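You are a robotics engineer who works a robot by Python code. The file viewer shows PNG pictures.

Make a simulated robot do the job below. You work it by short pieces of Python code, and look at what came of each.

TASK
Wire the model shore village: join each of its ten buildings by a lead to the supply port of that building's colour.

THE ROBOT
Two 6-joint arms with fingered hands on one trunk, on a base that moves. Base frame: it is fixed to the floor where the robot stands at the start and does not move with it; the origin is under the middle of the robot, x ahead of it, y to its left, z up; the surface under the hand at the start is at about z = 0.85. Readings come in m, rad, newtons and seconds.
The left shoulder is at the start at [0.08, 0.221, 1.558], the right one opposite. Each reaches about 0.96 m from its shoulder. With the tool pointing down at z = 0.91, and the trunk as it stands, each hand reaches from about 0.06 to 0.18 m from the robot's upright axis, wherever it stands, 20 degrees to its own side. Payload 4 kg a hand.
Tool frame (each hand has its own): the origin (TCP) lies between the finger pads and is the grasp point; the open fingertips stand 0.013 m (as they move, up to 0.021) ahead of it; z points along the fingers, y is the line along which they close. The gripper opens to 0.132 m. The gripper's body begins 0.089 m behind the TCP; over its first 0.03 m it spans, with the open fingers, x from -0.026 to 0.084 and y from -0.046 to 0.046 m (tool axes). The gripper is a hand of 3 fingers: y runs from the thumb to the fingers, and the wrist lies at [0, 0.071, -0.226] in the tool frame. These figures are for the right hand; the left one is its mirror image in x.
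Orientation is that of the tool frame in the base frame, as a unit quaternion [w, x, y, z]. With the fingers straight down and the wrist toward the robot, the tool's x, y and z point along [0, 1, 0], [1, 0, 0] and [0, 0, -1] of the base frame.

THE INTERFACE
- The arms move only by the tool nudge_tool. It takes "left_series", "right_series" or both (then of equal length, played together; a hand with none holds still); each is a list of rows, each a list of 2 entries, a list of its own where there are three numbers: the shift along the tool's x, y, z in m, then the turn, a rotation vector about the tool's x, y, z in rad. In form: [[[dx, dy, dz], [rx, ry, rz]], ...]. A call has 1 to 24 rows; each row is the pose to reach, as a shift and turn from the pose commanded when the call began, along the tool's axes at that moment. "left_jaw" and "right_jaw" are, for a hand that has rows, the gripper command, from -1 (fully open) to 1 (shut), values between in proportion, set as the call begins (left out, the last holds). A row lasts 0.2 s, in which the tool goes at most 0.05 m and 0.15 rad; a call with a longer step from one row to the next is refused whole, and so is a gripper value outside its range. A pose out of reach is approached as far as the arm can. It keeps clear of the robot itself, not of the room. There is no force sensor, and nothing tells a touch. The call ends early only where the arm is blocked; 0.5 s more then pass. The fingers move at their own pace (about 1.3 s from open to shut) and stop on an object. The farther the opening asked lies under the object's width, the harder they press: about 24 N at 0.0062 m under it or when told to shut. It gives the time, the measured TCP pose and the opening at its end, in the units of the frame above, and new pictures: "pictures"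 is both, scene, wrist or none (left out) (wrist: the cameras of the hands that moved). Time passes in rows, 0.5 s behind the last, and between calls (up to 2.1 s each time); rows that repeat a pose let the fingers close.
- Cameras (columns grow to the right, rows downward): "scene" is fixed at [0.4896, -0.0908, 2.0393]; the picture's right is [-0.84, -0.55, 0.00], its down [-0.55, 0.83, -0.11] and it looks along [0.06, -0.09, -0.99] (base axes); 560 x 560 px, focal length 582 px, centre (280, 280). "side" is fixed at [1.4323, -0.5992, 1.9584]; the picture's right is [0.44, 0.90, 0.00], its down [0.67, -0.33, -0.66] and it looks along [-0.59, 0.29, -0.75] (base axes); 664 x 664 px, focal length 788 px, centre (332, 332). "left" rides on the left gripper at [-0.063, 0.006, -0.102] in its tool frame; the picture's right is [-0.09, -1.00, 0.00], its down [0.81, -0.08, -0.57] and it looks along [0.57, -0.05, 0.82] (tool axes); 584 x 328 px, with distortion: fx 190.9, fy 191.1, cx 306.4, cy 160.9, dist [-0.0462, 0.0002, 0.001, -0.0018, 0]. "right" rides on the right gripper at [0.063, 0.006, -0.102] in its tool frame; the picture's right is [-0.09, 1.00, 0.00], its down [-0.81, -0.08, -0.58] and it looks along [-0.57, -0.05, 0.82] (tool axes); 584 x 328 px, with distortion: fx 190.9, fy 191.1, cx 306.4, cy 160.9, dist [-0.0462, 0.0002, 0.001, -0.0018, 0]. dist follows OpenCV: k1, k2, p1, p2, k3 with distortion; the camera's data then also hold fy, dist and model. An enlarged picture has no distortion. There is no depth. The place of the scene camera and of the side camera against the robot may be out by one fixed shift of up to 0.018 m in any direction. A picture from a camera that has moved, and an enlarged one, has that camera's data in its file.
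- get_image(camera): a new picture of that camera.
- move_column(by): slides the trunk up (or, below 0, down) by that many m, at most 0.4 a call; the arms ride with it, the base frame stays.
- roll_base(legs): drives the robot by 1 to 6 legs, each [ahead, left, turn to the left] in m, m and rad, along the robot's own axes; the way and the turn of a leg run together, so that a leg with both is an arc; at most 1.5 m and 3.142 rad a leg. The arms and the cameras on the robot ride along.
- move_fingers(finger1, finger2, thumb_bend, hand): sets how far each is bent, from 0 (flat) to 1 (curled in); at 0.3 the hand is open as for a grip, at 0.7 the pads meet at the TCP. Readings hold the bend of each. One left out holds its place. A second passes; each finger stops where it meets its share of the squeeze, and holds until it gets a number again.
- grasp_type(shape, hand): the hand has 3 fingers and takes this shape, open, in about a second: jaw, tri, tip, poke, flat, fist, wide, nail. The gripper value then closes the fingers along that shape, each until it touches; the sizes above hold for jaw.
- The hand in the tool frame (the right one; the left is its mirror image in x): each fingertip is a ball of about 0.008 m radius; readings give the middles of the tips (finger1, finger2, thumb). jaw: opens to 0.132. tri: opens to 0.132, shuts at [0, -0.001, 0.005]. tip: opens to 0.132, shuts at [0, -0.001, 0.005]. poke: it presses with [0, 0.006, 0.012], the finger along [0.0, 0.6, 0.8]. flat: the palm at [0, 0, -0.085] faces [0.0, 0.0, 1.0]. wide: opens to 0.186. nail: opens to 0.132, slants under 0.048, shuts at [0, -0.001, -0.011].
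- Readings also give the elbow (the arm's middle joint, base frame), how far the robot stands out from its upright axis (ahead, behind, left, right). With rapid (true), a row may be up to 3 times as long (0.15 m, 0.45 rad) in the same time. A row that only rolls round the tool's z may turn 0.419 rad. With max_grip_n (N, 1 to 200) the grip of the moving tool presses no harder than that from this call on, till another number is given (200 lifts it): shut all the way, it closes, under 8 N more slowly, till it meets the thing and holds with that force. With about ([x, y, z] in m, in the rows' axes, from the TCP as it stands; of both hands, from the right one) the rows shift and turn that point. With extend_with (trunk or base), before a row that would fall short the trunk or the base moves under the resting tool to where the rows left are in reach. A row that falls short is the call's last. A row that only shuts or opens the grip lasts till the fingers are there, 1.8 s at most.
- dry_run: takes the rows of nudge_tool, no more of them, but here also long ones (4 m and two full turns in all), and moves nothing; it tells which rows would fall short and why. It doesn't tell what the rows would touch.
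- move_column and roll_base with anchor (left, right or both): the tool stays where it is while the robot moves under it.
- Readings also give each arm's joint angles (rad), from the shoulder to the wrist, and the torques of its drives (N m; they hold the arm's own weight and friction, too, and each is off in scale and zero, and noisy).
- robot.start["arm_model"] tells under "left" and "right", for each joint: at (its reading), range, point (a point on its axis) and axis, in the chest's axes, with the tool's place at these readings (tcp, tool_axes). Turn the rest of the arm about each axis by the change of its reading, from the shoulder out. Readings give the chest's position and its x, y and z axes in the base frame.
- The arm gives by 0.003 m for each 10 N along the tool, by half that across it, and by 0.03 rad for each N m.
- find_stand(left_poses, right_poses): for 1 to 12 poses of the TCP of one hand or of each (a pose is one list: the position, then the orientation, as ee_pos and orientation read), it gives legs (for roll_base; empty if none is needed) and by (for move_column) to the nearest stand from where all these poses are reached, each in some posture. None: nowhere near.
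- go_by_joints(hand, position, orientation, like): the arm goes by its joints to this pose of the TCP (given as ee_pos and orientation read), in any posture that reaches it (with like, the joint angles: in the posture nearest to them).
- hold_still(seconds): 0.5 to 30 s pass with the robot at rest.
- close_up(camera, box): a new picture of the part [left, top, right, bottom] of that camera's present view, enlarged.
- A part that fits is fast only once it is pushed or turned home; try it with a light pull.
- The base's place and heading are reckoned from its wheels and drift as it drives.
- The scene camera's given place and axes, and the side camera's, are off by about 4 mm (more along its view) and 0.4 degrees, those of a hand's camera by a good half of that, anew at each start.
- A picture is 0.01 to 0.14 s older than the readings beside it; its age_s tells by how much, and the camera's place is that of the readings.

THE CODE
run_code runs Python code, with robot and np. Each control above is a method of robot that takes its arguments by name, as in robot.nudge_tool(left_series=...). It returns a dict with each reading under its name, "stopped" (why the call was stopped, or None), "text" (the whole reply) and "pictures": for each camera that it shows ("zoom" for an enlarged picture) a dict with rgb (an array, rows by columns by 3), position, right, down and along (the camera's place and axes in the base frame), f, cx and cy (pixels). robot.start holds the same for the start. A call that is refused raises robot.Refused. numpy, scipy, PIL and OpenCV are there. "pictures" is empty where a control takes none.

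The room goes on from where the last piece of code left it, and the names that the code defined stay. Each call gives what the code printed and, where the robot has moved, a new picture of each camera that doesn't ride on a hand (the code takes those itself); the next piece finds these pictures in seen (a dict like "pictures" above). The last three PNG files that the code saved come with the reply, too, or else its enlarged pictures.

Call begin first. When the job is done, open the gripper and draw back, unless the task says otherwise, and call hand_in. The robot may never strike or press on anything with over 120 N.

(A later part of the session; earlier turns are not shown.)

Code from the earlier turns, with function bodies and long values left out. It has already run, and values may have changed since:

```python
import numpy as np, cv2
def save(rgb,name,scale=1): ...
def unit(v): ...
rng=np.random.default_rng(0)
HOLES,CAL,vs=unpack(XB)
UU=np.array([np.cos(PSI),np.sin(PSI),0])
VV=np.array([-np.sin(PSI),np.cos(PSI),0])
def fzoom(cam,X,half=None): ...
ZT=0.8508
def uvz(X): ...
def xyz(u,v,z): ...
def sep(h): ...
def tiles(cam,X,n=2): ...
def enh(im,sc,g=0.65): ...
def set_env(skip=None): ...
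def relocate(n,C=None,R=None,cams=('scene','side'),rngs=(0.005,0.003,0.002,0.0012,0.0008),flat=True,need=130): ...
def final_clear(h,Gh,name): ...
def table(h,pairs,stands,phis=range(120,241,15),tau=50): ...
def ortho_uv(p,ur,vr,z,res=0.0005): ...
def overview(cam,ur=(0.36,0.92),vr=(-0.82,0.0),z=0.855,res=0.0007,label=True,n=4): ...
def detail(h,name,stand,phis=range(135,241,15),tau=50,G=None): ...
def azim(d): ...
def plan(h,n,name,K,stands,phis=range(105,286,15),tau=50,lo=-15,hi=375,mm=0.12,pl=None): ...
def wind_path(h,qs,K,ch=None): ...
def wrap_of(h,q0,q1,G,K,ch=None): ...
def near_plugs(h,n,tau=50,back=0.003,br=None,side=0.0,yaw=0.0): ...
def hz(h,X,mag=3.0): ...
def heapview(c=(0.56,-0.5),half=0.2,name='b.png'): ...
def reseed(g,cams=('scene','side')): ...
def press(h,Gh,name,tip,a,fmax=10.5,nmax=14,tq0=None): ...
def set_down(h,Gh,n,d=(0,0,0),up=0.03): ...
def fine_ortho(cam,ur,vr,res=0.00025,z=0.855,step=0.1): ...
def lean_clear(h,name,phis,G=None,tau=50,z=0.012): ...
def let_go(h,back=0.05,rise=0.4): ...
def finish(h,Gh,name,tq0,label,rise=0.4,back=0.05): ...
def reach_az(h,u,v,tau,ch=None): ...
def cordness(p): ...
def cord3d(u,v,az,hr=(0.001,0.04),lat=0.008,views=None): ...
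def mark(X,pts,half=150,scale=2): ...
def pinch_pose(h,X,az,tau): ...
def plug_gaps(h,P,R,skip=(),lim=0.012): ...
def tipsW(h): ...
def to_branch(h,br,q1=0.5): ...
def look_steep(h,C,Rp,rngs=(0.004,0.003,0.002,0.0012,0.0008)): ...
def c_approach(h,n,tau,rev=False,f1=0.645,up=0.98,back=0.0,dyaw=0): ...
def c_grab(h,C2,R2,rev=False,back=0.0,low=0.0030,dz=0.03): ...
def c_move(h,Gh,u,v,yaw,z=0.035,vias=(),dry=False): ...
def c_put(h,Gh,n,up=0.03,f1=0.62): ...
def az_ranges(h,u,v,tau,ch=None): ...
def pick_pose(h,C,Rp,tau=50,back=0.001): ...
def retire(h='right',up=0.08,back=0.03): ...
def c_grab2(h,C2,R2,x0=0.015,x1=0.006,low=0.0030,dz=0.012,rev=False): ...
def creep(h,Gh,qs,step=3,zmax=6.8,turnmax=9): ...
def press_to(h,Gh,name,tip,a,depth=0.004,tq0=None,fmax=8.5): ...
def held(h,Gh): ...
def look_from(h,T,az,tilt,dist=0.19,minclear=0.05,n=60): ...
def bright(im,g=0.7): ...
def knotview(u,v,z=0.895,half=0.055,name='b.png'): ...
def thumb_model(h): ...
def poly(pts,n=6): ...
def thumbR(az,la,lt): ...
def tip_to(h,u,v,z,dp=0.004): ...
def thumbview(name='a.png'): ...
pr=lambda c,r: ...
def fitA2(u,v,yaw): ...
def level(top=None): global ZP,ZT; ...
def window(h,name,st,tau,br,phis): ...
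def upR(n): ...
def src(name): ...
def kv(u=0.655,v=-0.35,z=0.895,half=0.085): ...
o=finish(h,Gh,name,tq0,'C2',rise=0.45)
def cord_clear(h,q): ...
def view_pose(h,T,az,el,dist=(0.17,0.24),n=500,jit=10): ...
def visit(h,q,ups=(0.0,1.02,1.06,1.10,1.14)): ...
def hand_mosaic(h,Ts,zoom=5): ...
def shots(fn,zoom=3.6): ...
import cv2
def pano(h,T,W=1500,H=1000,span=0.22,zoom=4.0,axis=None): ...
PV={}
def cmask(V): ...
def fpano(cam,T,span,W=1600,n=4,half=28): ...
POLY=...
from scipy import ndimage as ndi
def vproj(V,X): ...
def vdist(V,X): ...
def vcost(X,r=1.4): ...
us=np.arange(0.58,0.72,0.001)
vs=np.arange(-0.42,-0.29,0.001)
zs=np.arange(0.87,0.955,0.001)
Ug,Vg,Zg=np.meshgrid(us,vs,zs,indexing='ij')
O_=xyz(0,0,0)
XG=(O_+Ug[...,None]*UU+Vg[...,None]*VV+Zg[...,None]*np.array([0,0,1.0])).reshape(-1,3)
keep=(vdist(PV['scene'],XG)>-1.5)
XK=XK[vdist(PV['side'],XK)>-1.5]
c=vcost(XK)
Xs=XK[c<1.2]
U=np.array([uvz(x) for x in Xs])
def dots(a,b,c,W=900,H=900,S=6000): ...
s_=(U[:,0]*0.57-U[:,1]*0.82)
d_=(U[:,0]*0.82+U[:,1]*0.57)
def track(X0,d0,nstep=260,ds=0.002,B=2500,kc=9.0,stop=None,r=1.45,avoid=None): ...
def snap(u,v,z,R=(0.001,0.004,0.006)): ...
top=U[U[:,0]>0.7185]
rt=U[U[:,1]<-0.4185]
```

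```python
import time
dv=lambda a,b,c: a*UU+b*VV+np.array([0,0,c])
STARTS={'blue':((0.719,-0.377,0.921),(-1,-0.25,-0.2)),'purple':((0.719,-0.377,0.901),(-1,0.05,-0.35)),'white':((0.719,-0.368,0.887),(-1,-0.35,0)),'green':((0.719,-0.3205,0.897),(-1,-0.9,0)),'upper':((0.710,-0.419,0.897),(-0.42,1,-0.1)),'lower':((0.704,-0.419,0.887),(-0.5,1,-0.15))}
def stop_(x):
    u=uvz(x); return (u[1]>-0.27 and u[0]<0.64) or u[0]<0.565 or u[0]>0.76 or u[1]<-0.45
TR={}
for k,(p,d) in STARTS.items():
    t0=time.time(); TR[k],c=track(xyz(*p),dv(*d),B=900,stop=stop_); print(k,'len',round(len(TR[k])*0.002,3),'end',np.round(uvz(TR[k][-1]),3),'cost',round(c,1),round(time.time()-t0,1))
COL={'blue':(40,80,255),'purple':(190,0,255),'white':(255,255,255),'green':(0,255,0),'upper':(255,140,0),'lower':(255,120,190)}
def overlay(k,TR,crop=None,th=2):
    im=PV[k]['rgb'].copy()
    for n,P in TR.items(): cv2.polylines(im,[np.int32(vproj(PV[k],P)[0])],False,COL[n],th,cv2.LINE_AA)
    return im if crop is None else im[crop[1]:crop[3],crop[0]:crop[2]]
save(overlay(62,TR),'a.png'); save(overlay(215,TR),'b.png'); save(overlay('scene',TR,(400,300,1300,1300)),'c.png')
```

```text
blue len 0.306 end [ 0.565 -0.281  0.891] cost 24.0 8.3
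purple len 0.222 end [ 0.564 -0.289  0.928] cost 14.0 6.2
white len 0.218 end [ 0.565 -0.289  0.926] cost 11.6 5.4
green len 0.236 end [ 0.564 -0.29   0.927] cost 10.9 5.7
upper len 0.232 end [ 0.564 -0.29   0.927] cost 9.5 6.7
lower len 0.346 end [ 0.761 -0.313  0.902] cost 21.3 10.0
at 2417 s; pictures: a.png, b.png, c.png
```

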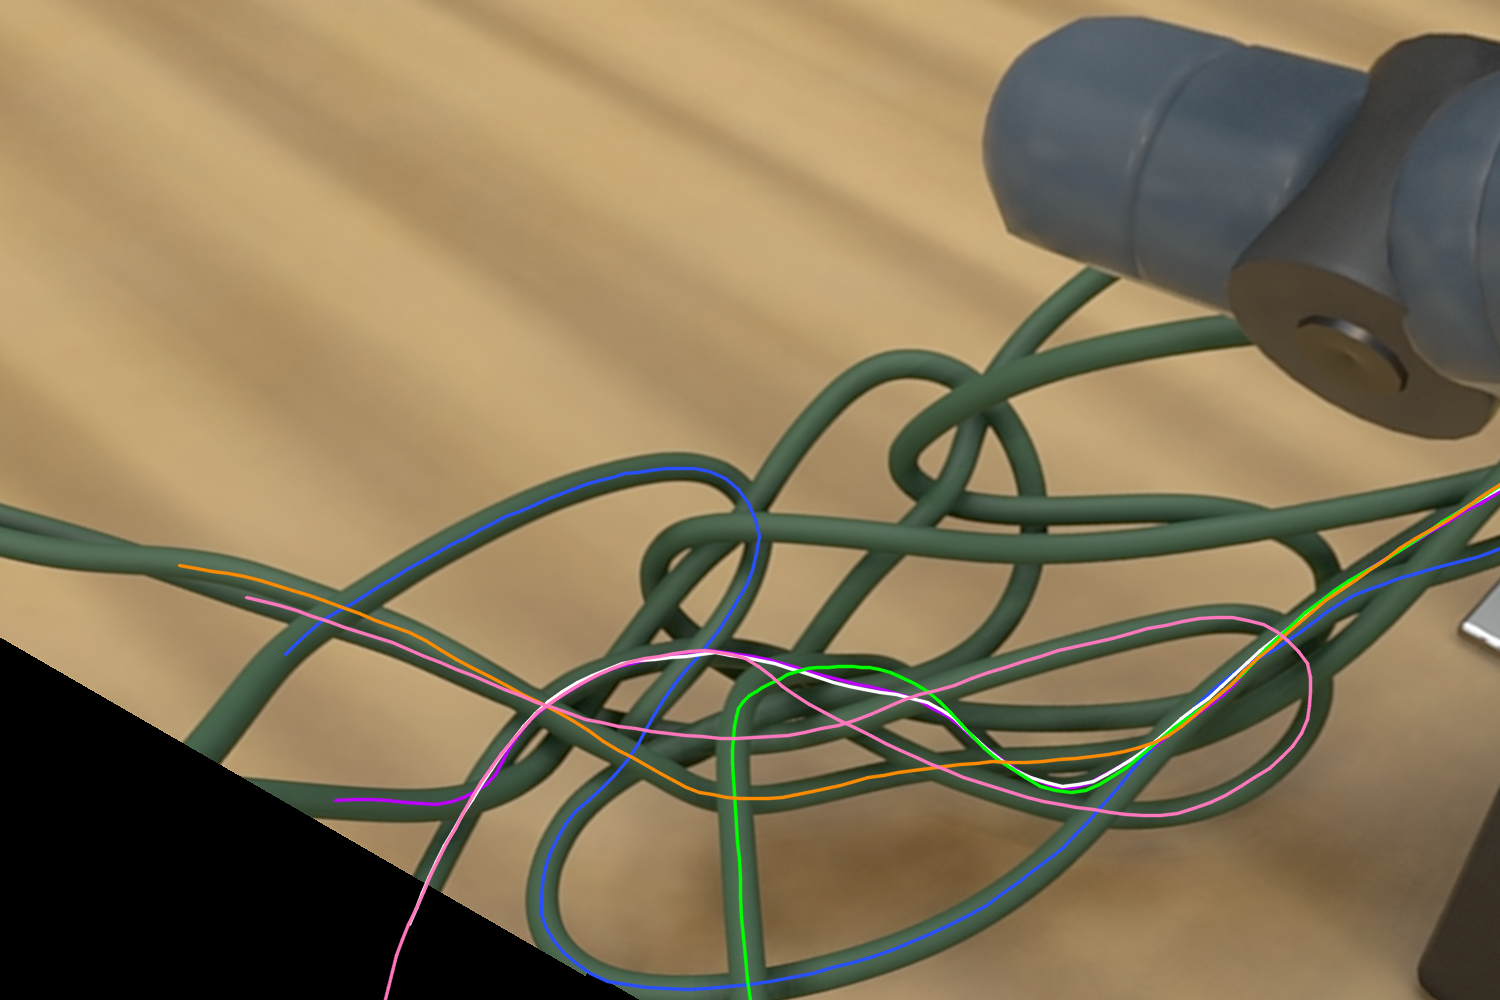

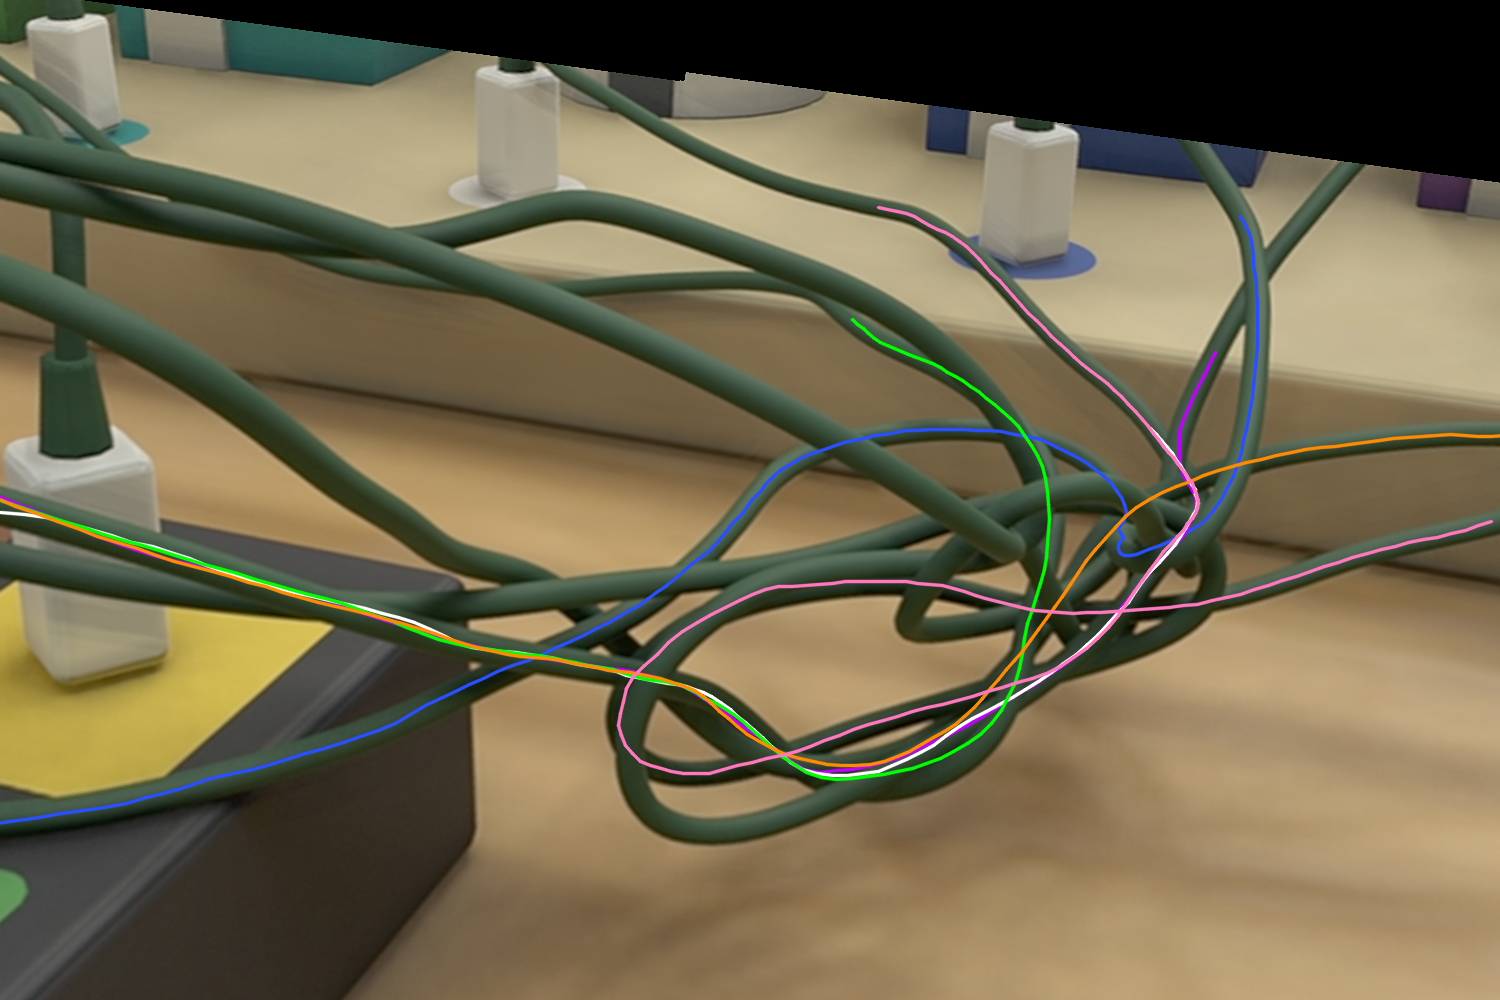

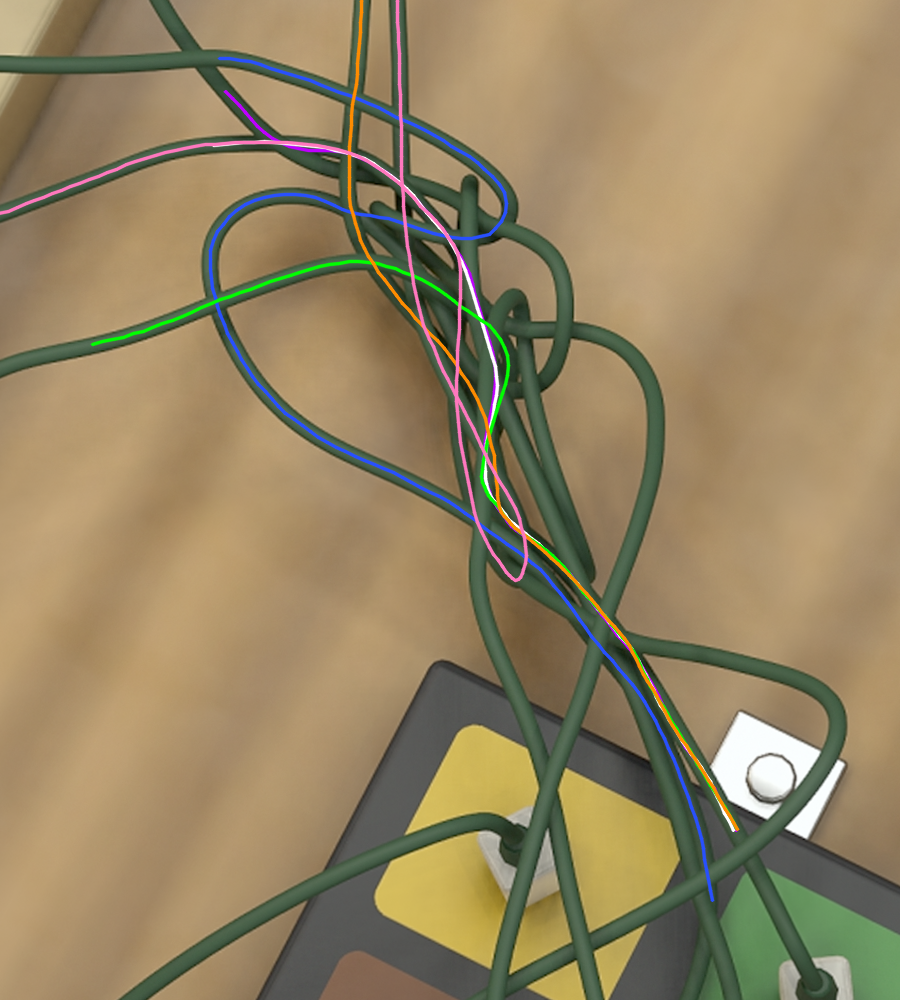

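```python
from scipy.interpolate import splprep,splev
from scipy.spatial import cKDTree
HYP={'blue':[(190,770),(290,650),(400,570),(550,495),(680,465),(740,490),(760,545),(735,605),(680,680),(640,725),(640,745),(700,730),(790,675),(830,620),(900,540),(955,480),(985,390),(1040,325),(1110,275)],
'purple':[(250,795),(400,802),(480,795),(540,765),(580,710),(630,640),(690,570),(760,500),(820,405),(910,365),(980,385),(1025,470),(1030,570),(990,635),(920,675),(800,705),(700,735),(620,775),(560,830),(540,900),(580,975),(700,990),(850,970),(1000,905),(1100,810),(1200,710),(1310,615),(1400,580),(1495,552)],
'white':[(425,885),(480,780),(540,710),(600,670),(700,655),(760,660),(850,685),(950,712),(1080,718),(1180,710),(1280,660),(1325,590),(1300,535),(1200,508),(1080,510),(960,508),(905,465),(930,425),(1020,370),(1150,340),(1250,330)],
'green':[(748,995),(738,800),(738,710),(770,670),(850,665),(910,680),(960,730),(1000,765),(1070,785),(1150,750),(1250,665),(1330,595),(1450,520),(1495,492)],
'upper':[(5,545),(150,560),(250,575),(400,630),(550,715),(680,785),(760,800),(900,770),(1000,760),(1150,745),(1250,715),(1340,665),(1420,575),(1490,485)],
'lower':[(5,517),(150,565),(300,615),(450,665),(550,705),(620,725),(740,740),(820,730),(930,690),(1080,645),(1220,617),(1290,640),(1320,700),(1290,760),(1200,810),(1100,810),(980,780),(860,735),(770,685),(700,640),(660,590),(660,550),(720,525),(850,535),(1030,550),(1250,525),(1495,481)]}
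def resample(P,ds):
    s=np.r_[0,np.cumsum(np.linalg.norm(np.diff(P,axis=0),axis=1))]; t=np.linspace(0,s[-1],int(s[-1]/ds)+1); return np.stack([np.interp(t,s,P[:,i]) for i in range(P.shape[1])],1)
def lift3d(pts,V=PV[62]):
    tck,_=splprep(np.array(pts,float).T,s=0); p=resample(np.array(splev(np.linspace(0,1,800),tck)).T,12)
    rays=np.c_[(p-V['off']-V['K'][:2,2])/V['K'][0,0],np.ones(len(p))]@V['R']; ds=np.arange(0.11,0.26,0.0006); n=len(ds)
    Cst=np.stack([vcost(V['O']+ds[:,None]*r,1.3)+((V['O']+ds[:,None]*r)[:,2]<ZT)*9 for r in rays]); sl=np.arange(-10,11)
    A=np.tile(Cst[0][:,None],(1,len(sl))); bp=[]; Tm=0.10*(sl[:,None]-sl[None])**2
    for i in range(1,len(p)):
        M=A[:,None,:]+Tm[None]; b=M.argmin(2); M=M.min(2); An=np.full_like(A,1e9); Bn=np.zeros(A.shape,int)
        for j,s in enumerate(sl):
            lo,hi=max(0,s),min(n,n+s); An[lo:hi,j]=M[lo-s:hi-s,j]+Cst[i][lo:hi]+0.002*s*s; Bn[lo:hi,j]=b[lo-s:hi-s,j]
        A=An; bp.append(Bn)
    d,j=np.unravel_index(A.argmin(),A.shape); out=[d]
    for Bn in bp[::-1]: jn=Bn[d,j]; d=d-sl[j]; j=jn; out.append(d)
    return V['O']+ds[np.array(out[::-1])][:,None]*rays
HT={k:resample(lift3d(v),0.002) for k,v in HYP.items()}
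for k,P in HT.items(): print(k,len(P),'mean cost',round(vcost(P,1.3).mean(),2),'max',round(vcost(P,1.3).max(),1),np.round(uvz(P[0]),3),np.round(uvz(P[-1]),3))
save(overlay(215,HT,(300,200,1500,900)),'a.png'); save(overlay(255,HT,(300,200,1500,900)),'b.png'); save(np.hstack([overlay('scene',HT,(500,300,1300,1200)),overlay('side',HT,(400,400,1200,1300))]),'c.png')
```

```text
blue 104 mean cost 0.08 max 0.9 [ 0.732 -0.367  0.928] [ 0.619 -0.36   0.915]
purple 170 mean cost 0.13 max 1.0 [ 0.724 -0.38   0.905] [ 0.605 -0.314  0.892]
white 123 mean cost 0.08 max 1.0 [ 0.713 -0.372  0.886] [ 0.638 -0.333  0.933]
green 84 mean cost 0.98 max 11.9 [ 0.705 -0.335  0.898] [ 0.602 -0.317  0.897]
upper 101 mean cost 0.25 max 4.8 [ 0.72  -0.437  0.895] [ 0.608 -0.316  0.903]
lower 183 mean cost 0.15 max 2.4 [ 0.717 -0.443  0.893] [ 0.606 -0.316  0.902]
at 2417 s; pictures: a.png, b.png, c.png
```

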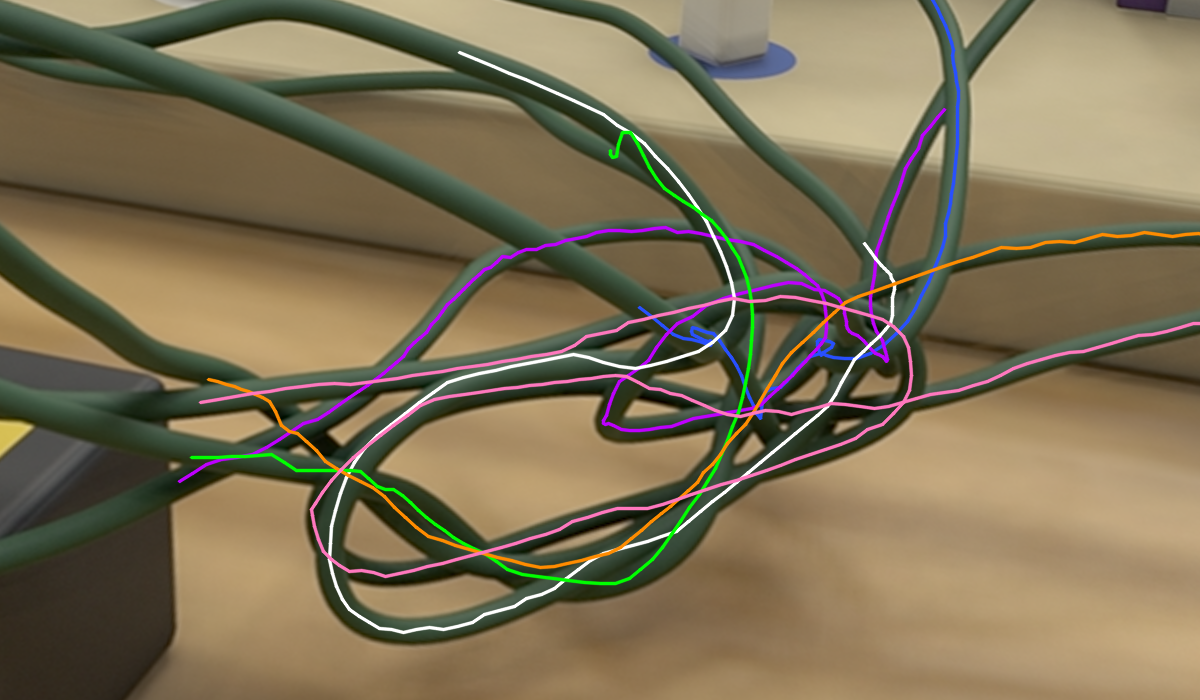

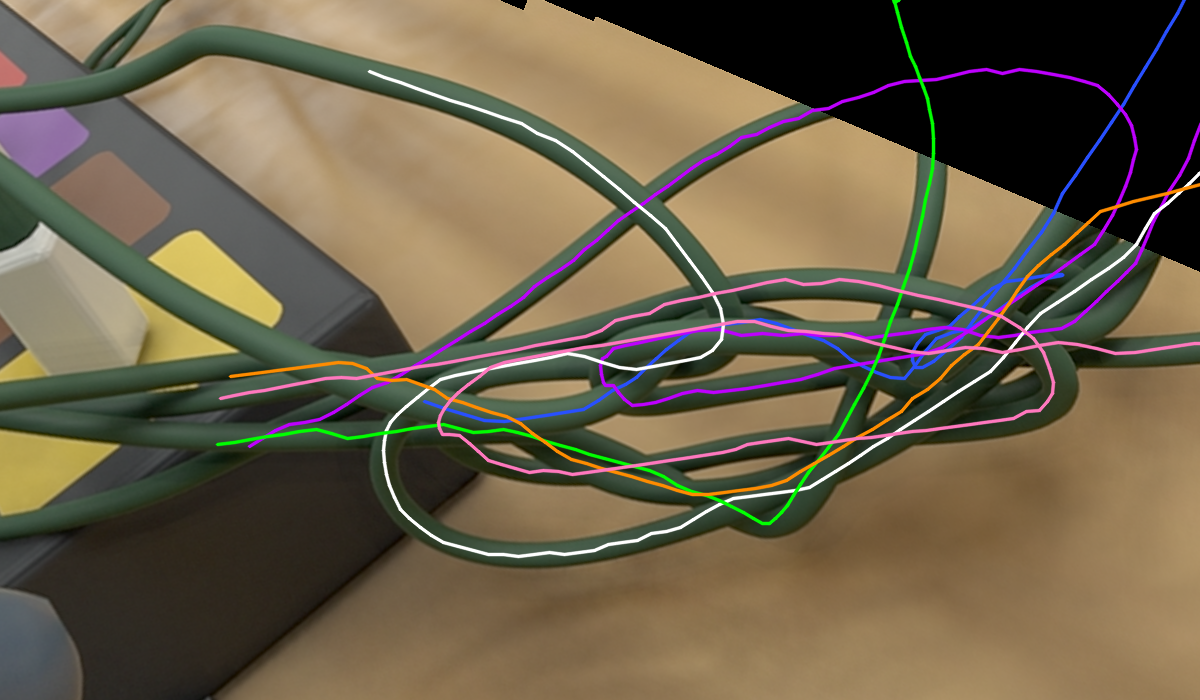

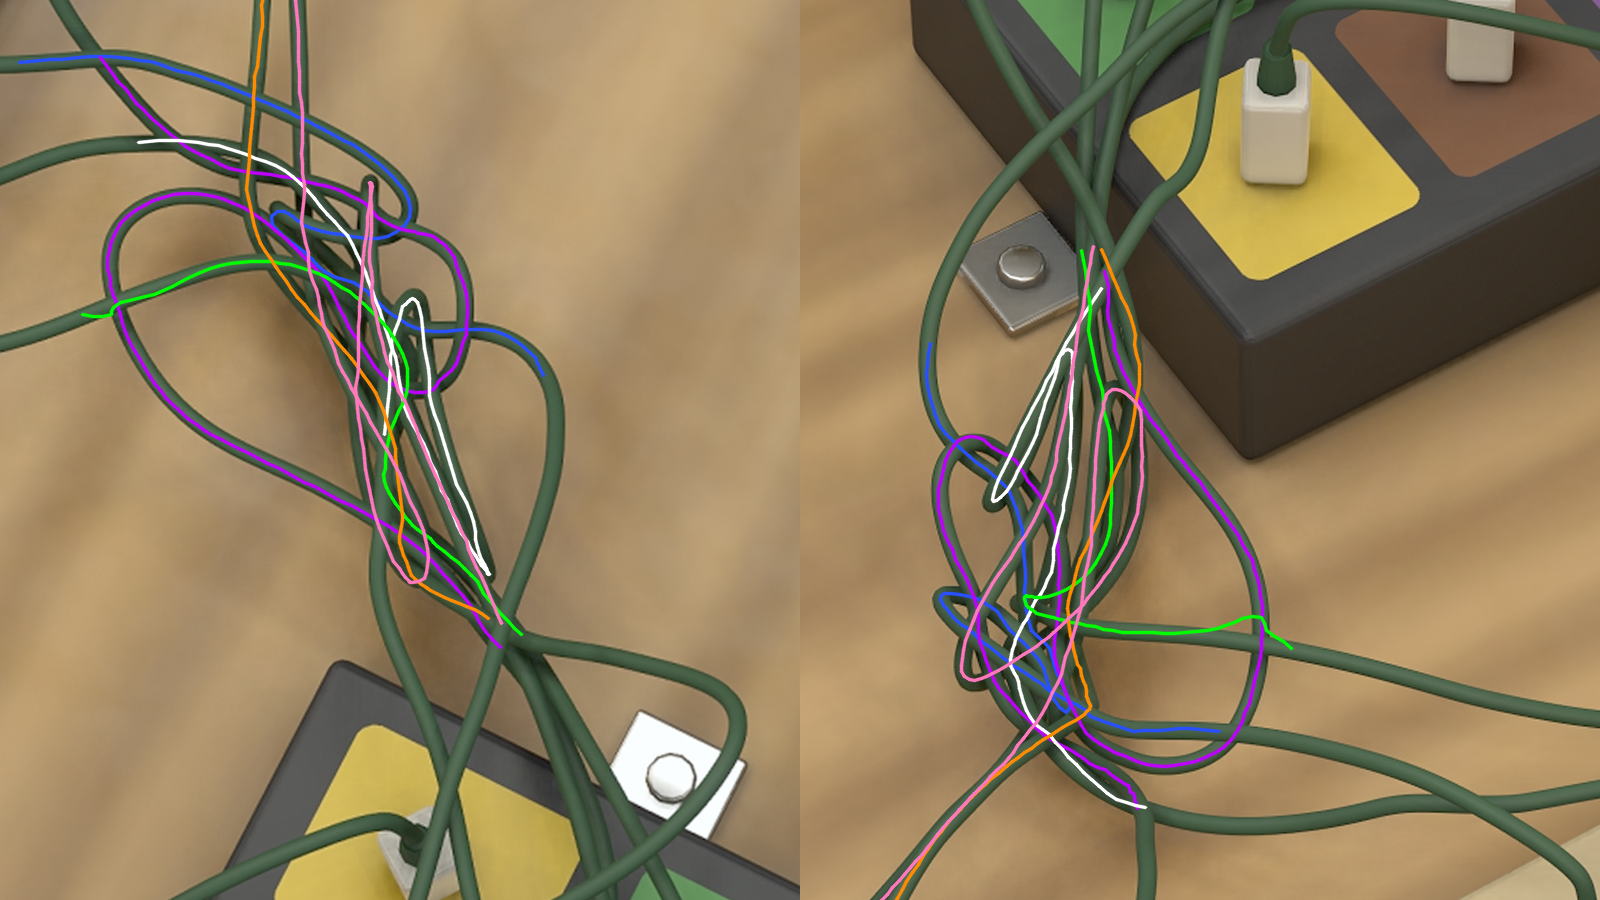

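```python
PVK=dict(PV)
WV={}
for cam in ('scene','side'):
    V=fpano(cam,xyz(0.68,-0.33,0.905),0.86,W=2600,n=7,half=42 if cam=='scene' else 46)
    a=cv2.GaussianBlur(V['rgb'].astype(np.float32),(0,0),0.8); R_,G_,B_=a[...,0],a[...,1],a[...,2]
    g=(((G_>R_*1.0+1)&(G_>B_*1.04+1)))&(G_<160); unk=ndi.binary_dilation(a.sum(2)<3,iterations=4); gg=g|unk
    V['dt']=(ndi.distance_transform_edt(gg)-ndi.distance_transform_edt(~gg)).astype(np.float32); V['off']=PVK[cam]['off']*0.57; V['g']=g; WV[cam]=V
PV=dict(WV)
BOOT={n:HOLES[n]+[0,0,0.034] for n in HOLES}
def outer(P,end):
    X0,d0=(P[4],P[4]-P[9]) if end==0 else (P[-5],P[-5]-P[-10])
    names=[n for n in HOLES if n[0]==('s' if end==0 else 'p')]; Bp=np.array([BOOT[n] for n in names])
    Q,c=track(X0,d0,nstep=260,B=500,kc=25,r=1.1,stop=lambda x:np.linalg.norm(Bp-x,axis=1).min()<0.005)
    d=np.linalg.norm(Bp-Q[-1],axis=1); return Q,names[d.argmin()],d.min()
FULL={}
for k,P in HT.items():
    if k=='green': P=P[12:]
    Q0,n0,e0=outer(P,0); Q1,n1,e1=outer(P,1)
    F_=np.vstack([Q0[::-1],P[4:-4],Q1]); Fs=ndi.gaussian_filter1d(F_,1.2,axis=0,mode='nearest'); FULL[k]=F_
    print(k,n0,round(e0,3),'->',n1,round(e1,3),'length',round(np.linalg.norm(np.diff(Fs,axis=0),axis=1).sum()+e0+e1,3))
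im=overlay('scene',FULL,th=2); save(cv2.resize(im[200:2500,300:2000],None,fx=0.62,fy=0.62,interpolation=cv2.INTER_AREA),'a.png')
im=overlay('side',FULL,th=2); save(cv2.resize(im[600:2100,100:2500],None,fx=0.65,fy=0.65,interpolation=cv2.INTER_AREA),'b.png')
```

```text
blue s_blue 0.005 -> p_blue 0.005 length 0.606
purple s_blue 0.464 -> p_green 0.004 length 1.403
white s_white 0.004 -> p_white 0.005 length 0.624
green s_teal 0.097 -> p_pink 0.004 length 0.882
upper s_brown 0.005 -> p_yellow 0.379 length 1.319
lower s_pink 0.005 -> p_yellow 0.192 length 1.191
at 2417 s; pictures: a.png, b.png
```

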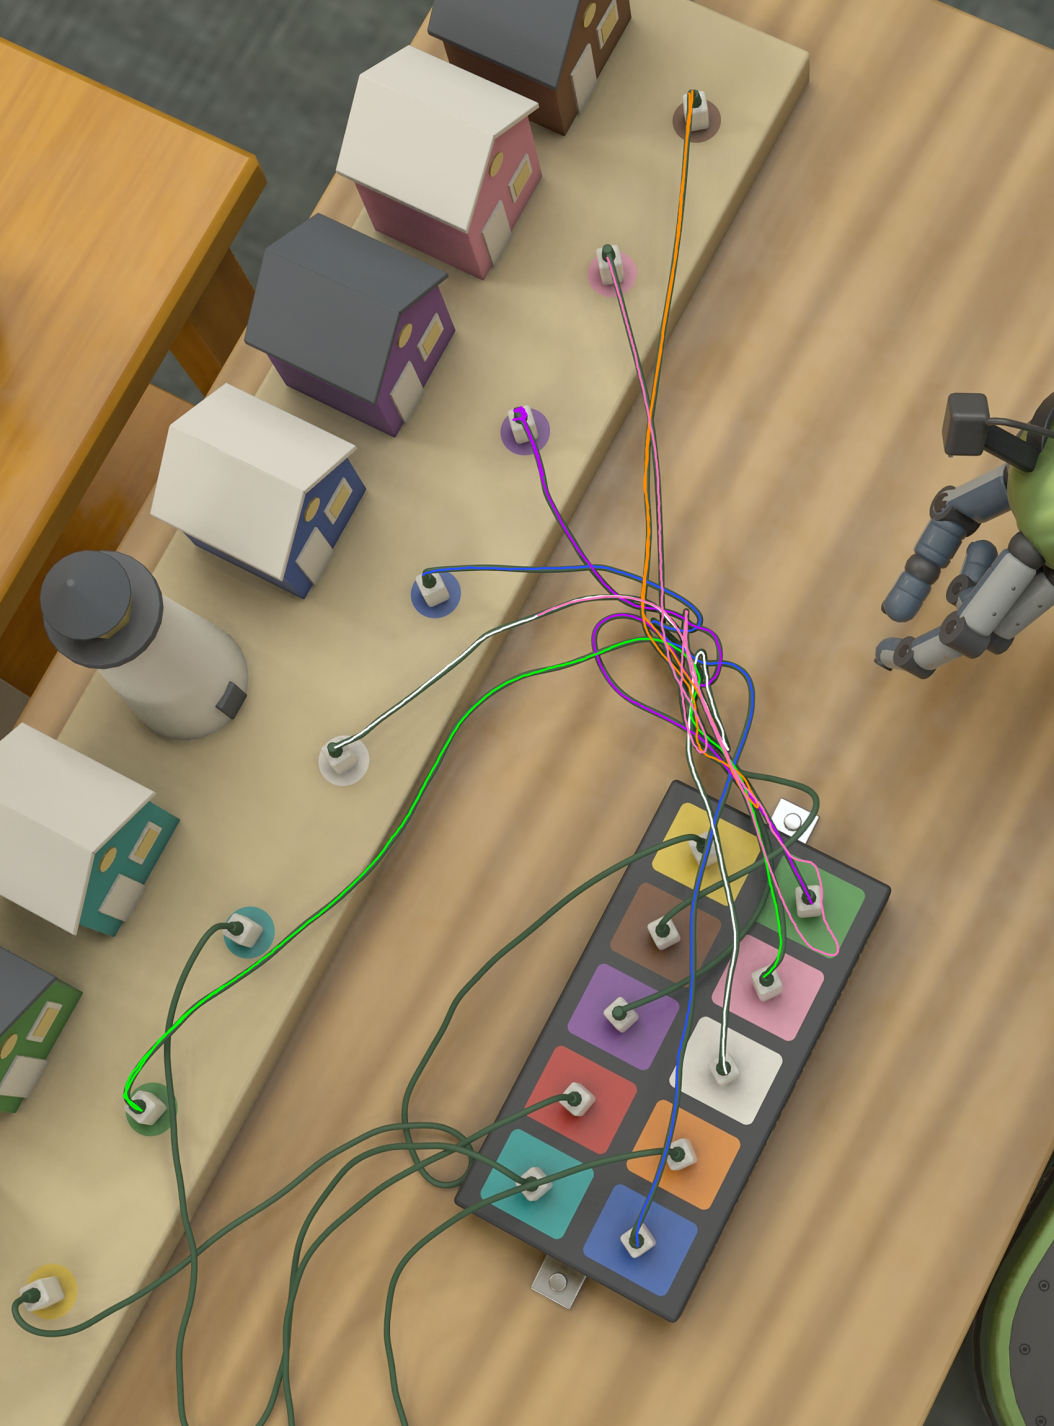

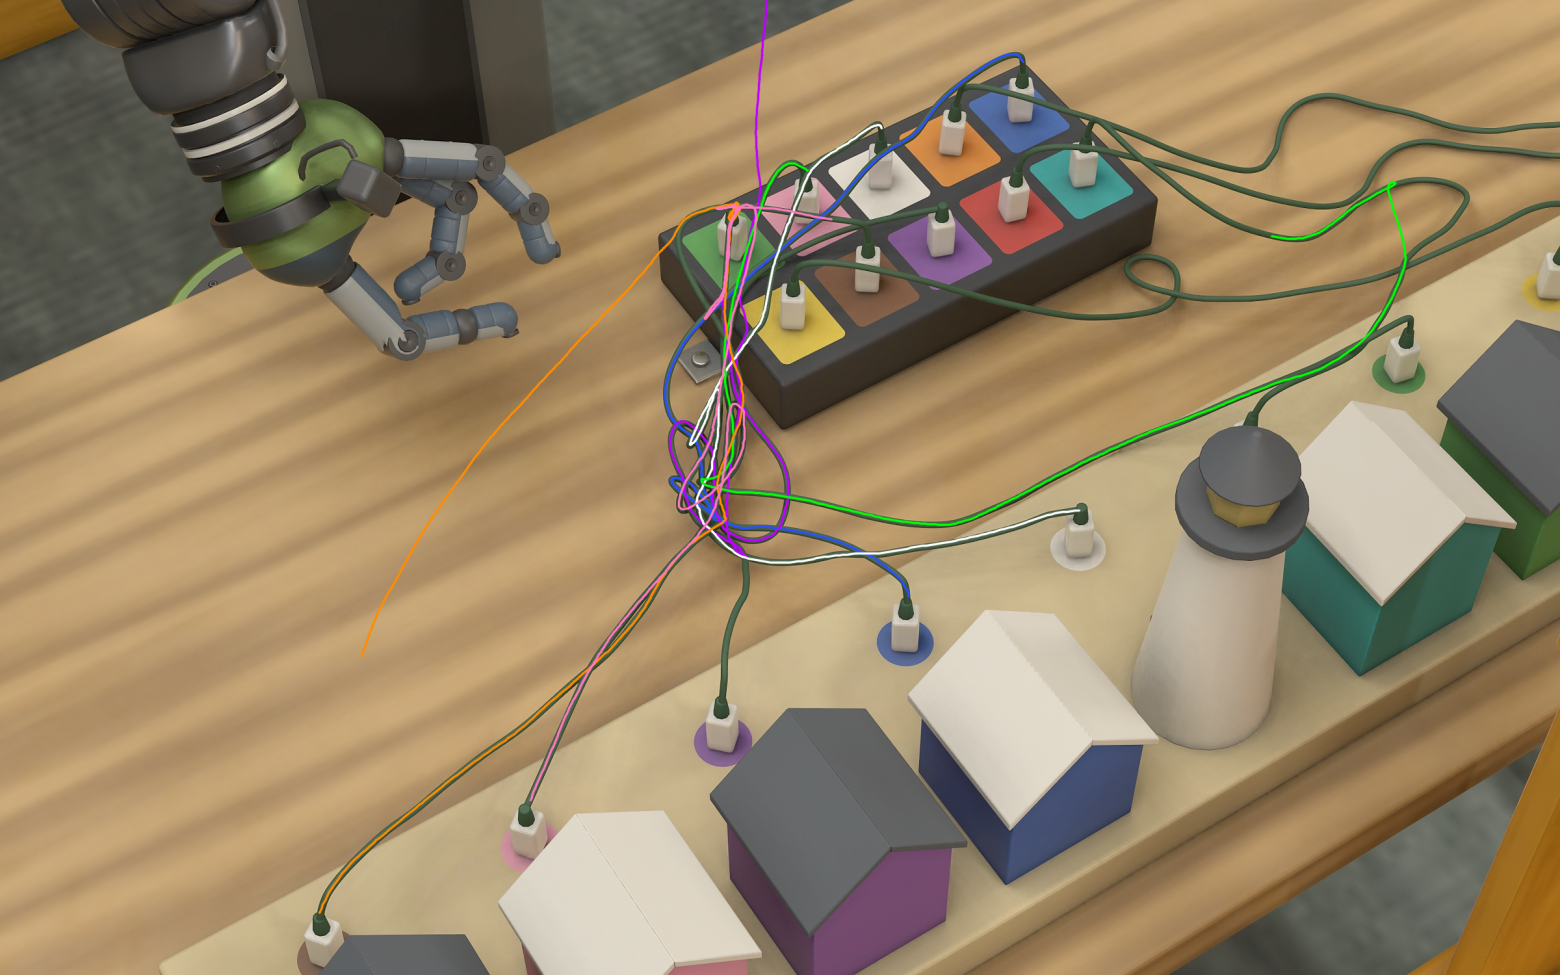

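```python
def lift3d(pts,V,dr=(0.11,0.26),step=12,dd=0.0006):
    tck,_=splprep(np.array(pts,float).T,s=0,k=min(3,len(pts)-1)); p=resample(np.array(splev(np.linspace(0,1,800),tck)).T,step)
    rays=np.c_[(p-V['off']-V['K'][:2,2])/V['K'][0,0],np.ones(len(p))]@V['R']; ds=np.arange(dr[0],dr[1],dd); n=len(ds)
    Cst=np.stack([vcost(V['O']+ds[:,None]*r,1.2)+((V['O']+ds[:,None]*r)[:,2]<ZT)*9 for r in rays]); sl=np.arange(-10,11)
    A=np.tile(Cst[0][:,None],(1,len(sl))); bp=[]; Tm=0.15*(sl[:,None]-sl[None])**2
    for i in range(1,len(p)):
        M=A[:,None,:]+Tm[None]; b=M.argmin(2); M=M.min(2); An=np.full_like(A,1e9); Bn=np.zeros(A.shape,int)
        for j,s in enumerate(sl):
            lo,hi=max(0,s),min(n,n+s); An[lo:hi,j]=M[lo-s:hi-s,j]+Cst[i][lo:hi]+0.002*s*s; Bn[lo:hi,j]=b[lo-s:hi-s,j]
        A=An; bp.append(Bn)
    d,j=np.unravel_index(A.argmin(),A.shape); out=[d]
    for Bn in bp[::-1]: jn=Bn[d,j]; d=d-sl[j]; j=jn; out.append(d)
    return V['O']+ds[np.array(out[::-1])][:,None]*rays
PV=dict(PVK)
BOXS={'upper':[(640,655),(570,605),(450,550),(330,470),(200,380),(100,325),(4,278)],'green':[(650,675),(520,655),(400,622),(200,560),(4,503)],'lower':[(750,575),(600,590),(450,605),(300,602),(150,582),(4,558)],'purple':[(700,560),(640,605),(560,650),(430,710),(300,760),(150,797),(4,820)]}
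BX={k:resample(lift3d(v,PV[215],(0.14,0.30)),0.002) for k,v in BOXS.items()}
for k,P in BX.items():
    d,i=cKDTree(HT[k]).query(P[:12]); print(k,'cost',round(vcost(P,1.2).mean(),2),'gap to own knot trace mm',round(d.min()*1000,1),{kk:round(cKDTree(HT[kk]).query(P[:6])[0].mean()*1000,1) for kk in BX},'end',np.round(uvz(P[-1]),3))
save(np.hstack([overlay('scene',BX,(600,700,1400,1600)),overlay('side',BX,(500,0,1300,900))]),'a.png')
```

```text
upper cost 0.07 gap to own knot trace mm 1.0 {'upper': np.float64(1.7), 'green': np.float64(6.9), 'lower': np.float64(5.8), 'purple': np.float64(5.5)} end [ 0.553 -0.303  0.952]
green cost 0.04 gap to own knot trace mm 0.3 {'upper': np.float64(8.4), 'green': np.float64(0.5), 'lower': np.float64(7.5), 'purple': np.float64(5.8)} end [ 0.565 -0.289  0.926]
lower cost 0.06 gap to own knot trace mm 0.3 {'upper': np.float64(16.6), 'green': np.float64(14.1), 'lower': np.float64(0.6), 'purple': np.float64(11.5)} end [ 0.57  -0.284  0.917]
purple cost 0.08 gap to own knot trace mm 0.3 {'upper': np.float64(11.6), 'green': np.float64(12.7), 'lower': np.float64(7.3), 'purple': np.float64(0.5)} end [ 0.567 -0.282  0.891]
at 2417 s; pictures: a.png
```

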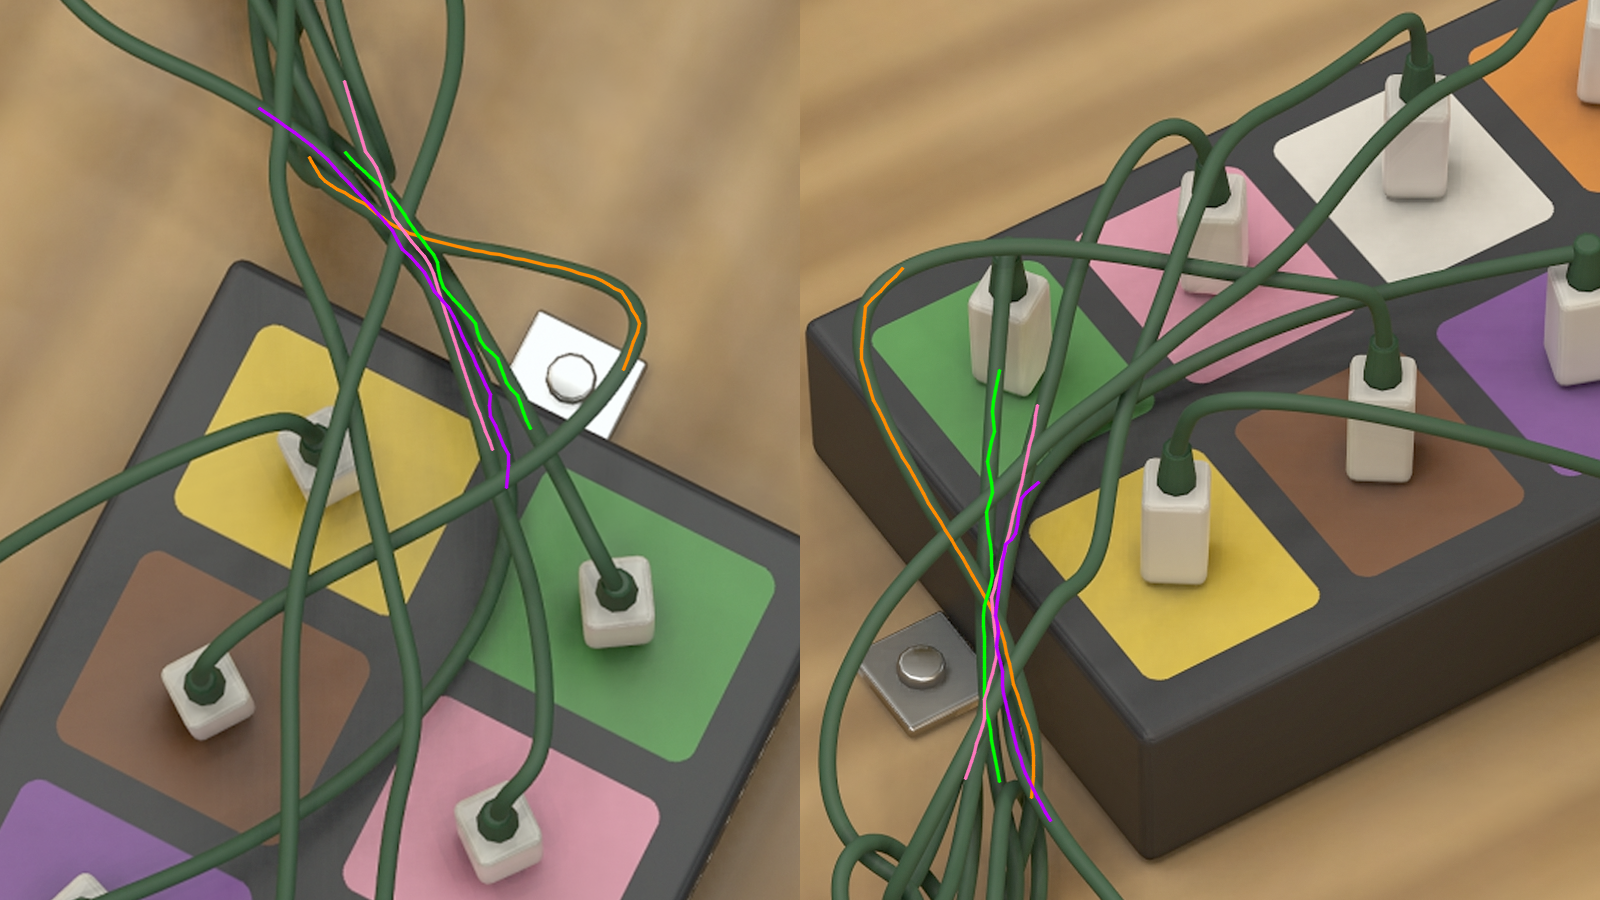

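```python
L=lambda P: np.linalg.norm(np.diff(ndi.gaussian_filter1d(P,1.0,axis=0,mode='nearest'),axis=0),axis=1).sum()
PV=dict(WV); Vs=WV['scene']
def from_pic(pts): return [(x/0.62+300,y/0.62+200) for x,y in pts]
SOCK={'purple':[(520,418),(535,455),(548,500),(570,540),(590,568)],'green':[(137,1105),(126,1095),(135,1070),(170,1030),(260,963),(340,893),(390,840),(425,780),(465,718),(510,682),(560,666)]}
REST={'upper':[(812,818),(790,848),(740,875),(690,902),(668,918)],'green':[(770,835),(790,868),(806,893)],'lower':[(757,838),(772,880),(782,930),(781,958),(770,974)],'purple':[(764,850),(767,885),(755,925),(720,960),(670,990),(622,1012)]}
NAME={'upper':'brown','lower':'pink','green':'green','purple':'purple'}
for k in ['upper','lower','green','purple']:
    P=HT[k][12:] if k=='green' else HT[k]
    if k in SOCK: Q=resample(lift3d(from_pic(SOCK[k]),Vs,(1.08,1.22),step=6,dd=0.0007),0.002)
    else:
        Q=FULL[k]; Q=Q[:np.linalg.norm(Q[:260]-P[4],axis=1).argmin()]
    i=np.linalg.norm(P-Q[-1],axis=1)[:25].argmin(); j=np.linalg.norm(BX[k]-P[-1],axis=1).argmin()
    R_=resample(lift3d(from_pic(REST[k]),Vs,(1.08,1.20),step=6,dd=0.0007),0.002); m=np.linalg.norm(R_-BX[k][-1],axis=1).argmin()
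    A=resample(np.vstack([BOOT['s_'+NAME[k]],Q,P[i:],BX[k][j:],R_[m:],BOOT['p_'+NAME[k]]]),0.002); FULL[k]=A
    print(NAME[k],'length',round(L(A),3))
im=overlay('side',FULL,th=2); save(cv2.resize(im[600:2100,100:2500],None,fx=0.6,fy=0.6,interpolation=cv2.INTER_AREA),'b.png')
V2=fpano('scene',xyz(0.68,0.04,0.89),0.62,W=1400,n=4,half=50); save(V2['rgb'],'a.png')
```

```text
brown length 0.616
pink length 0.689
green length 0.628
purple length 0.72
at 2417 s; pictures: b.png, a.png
```

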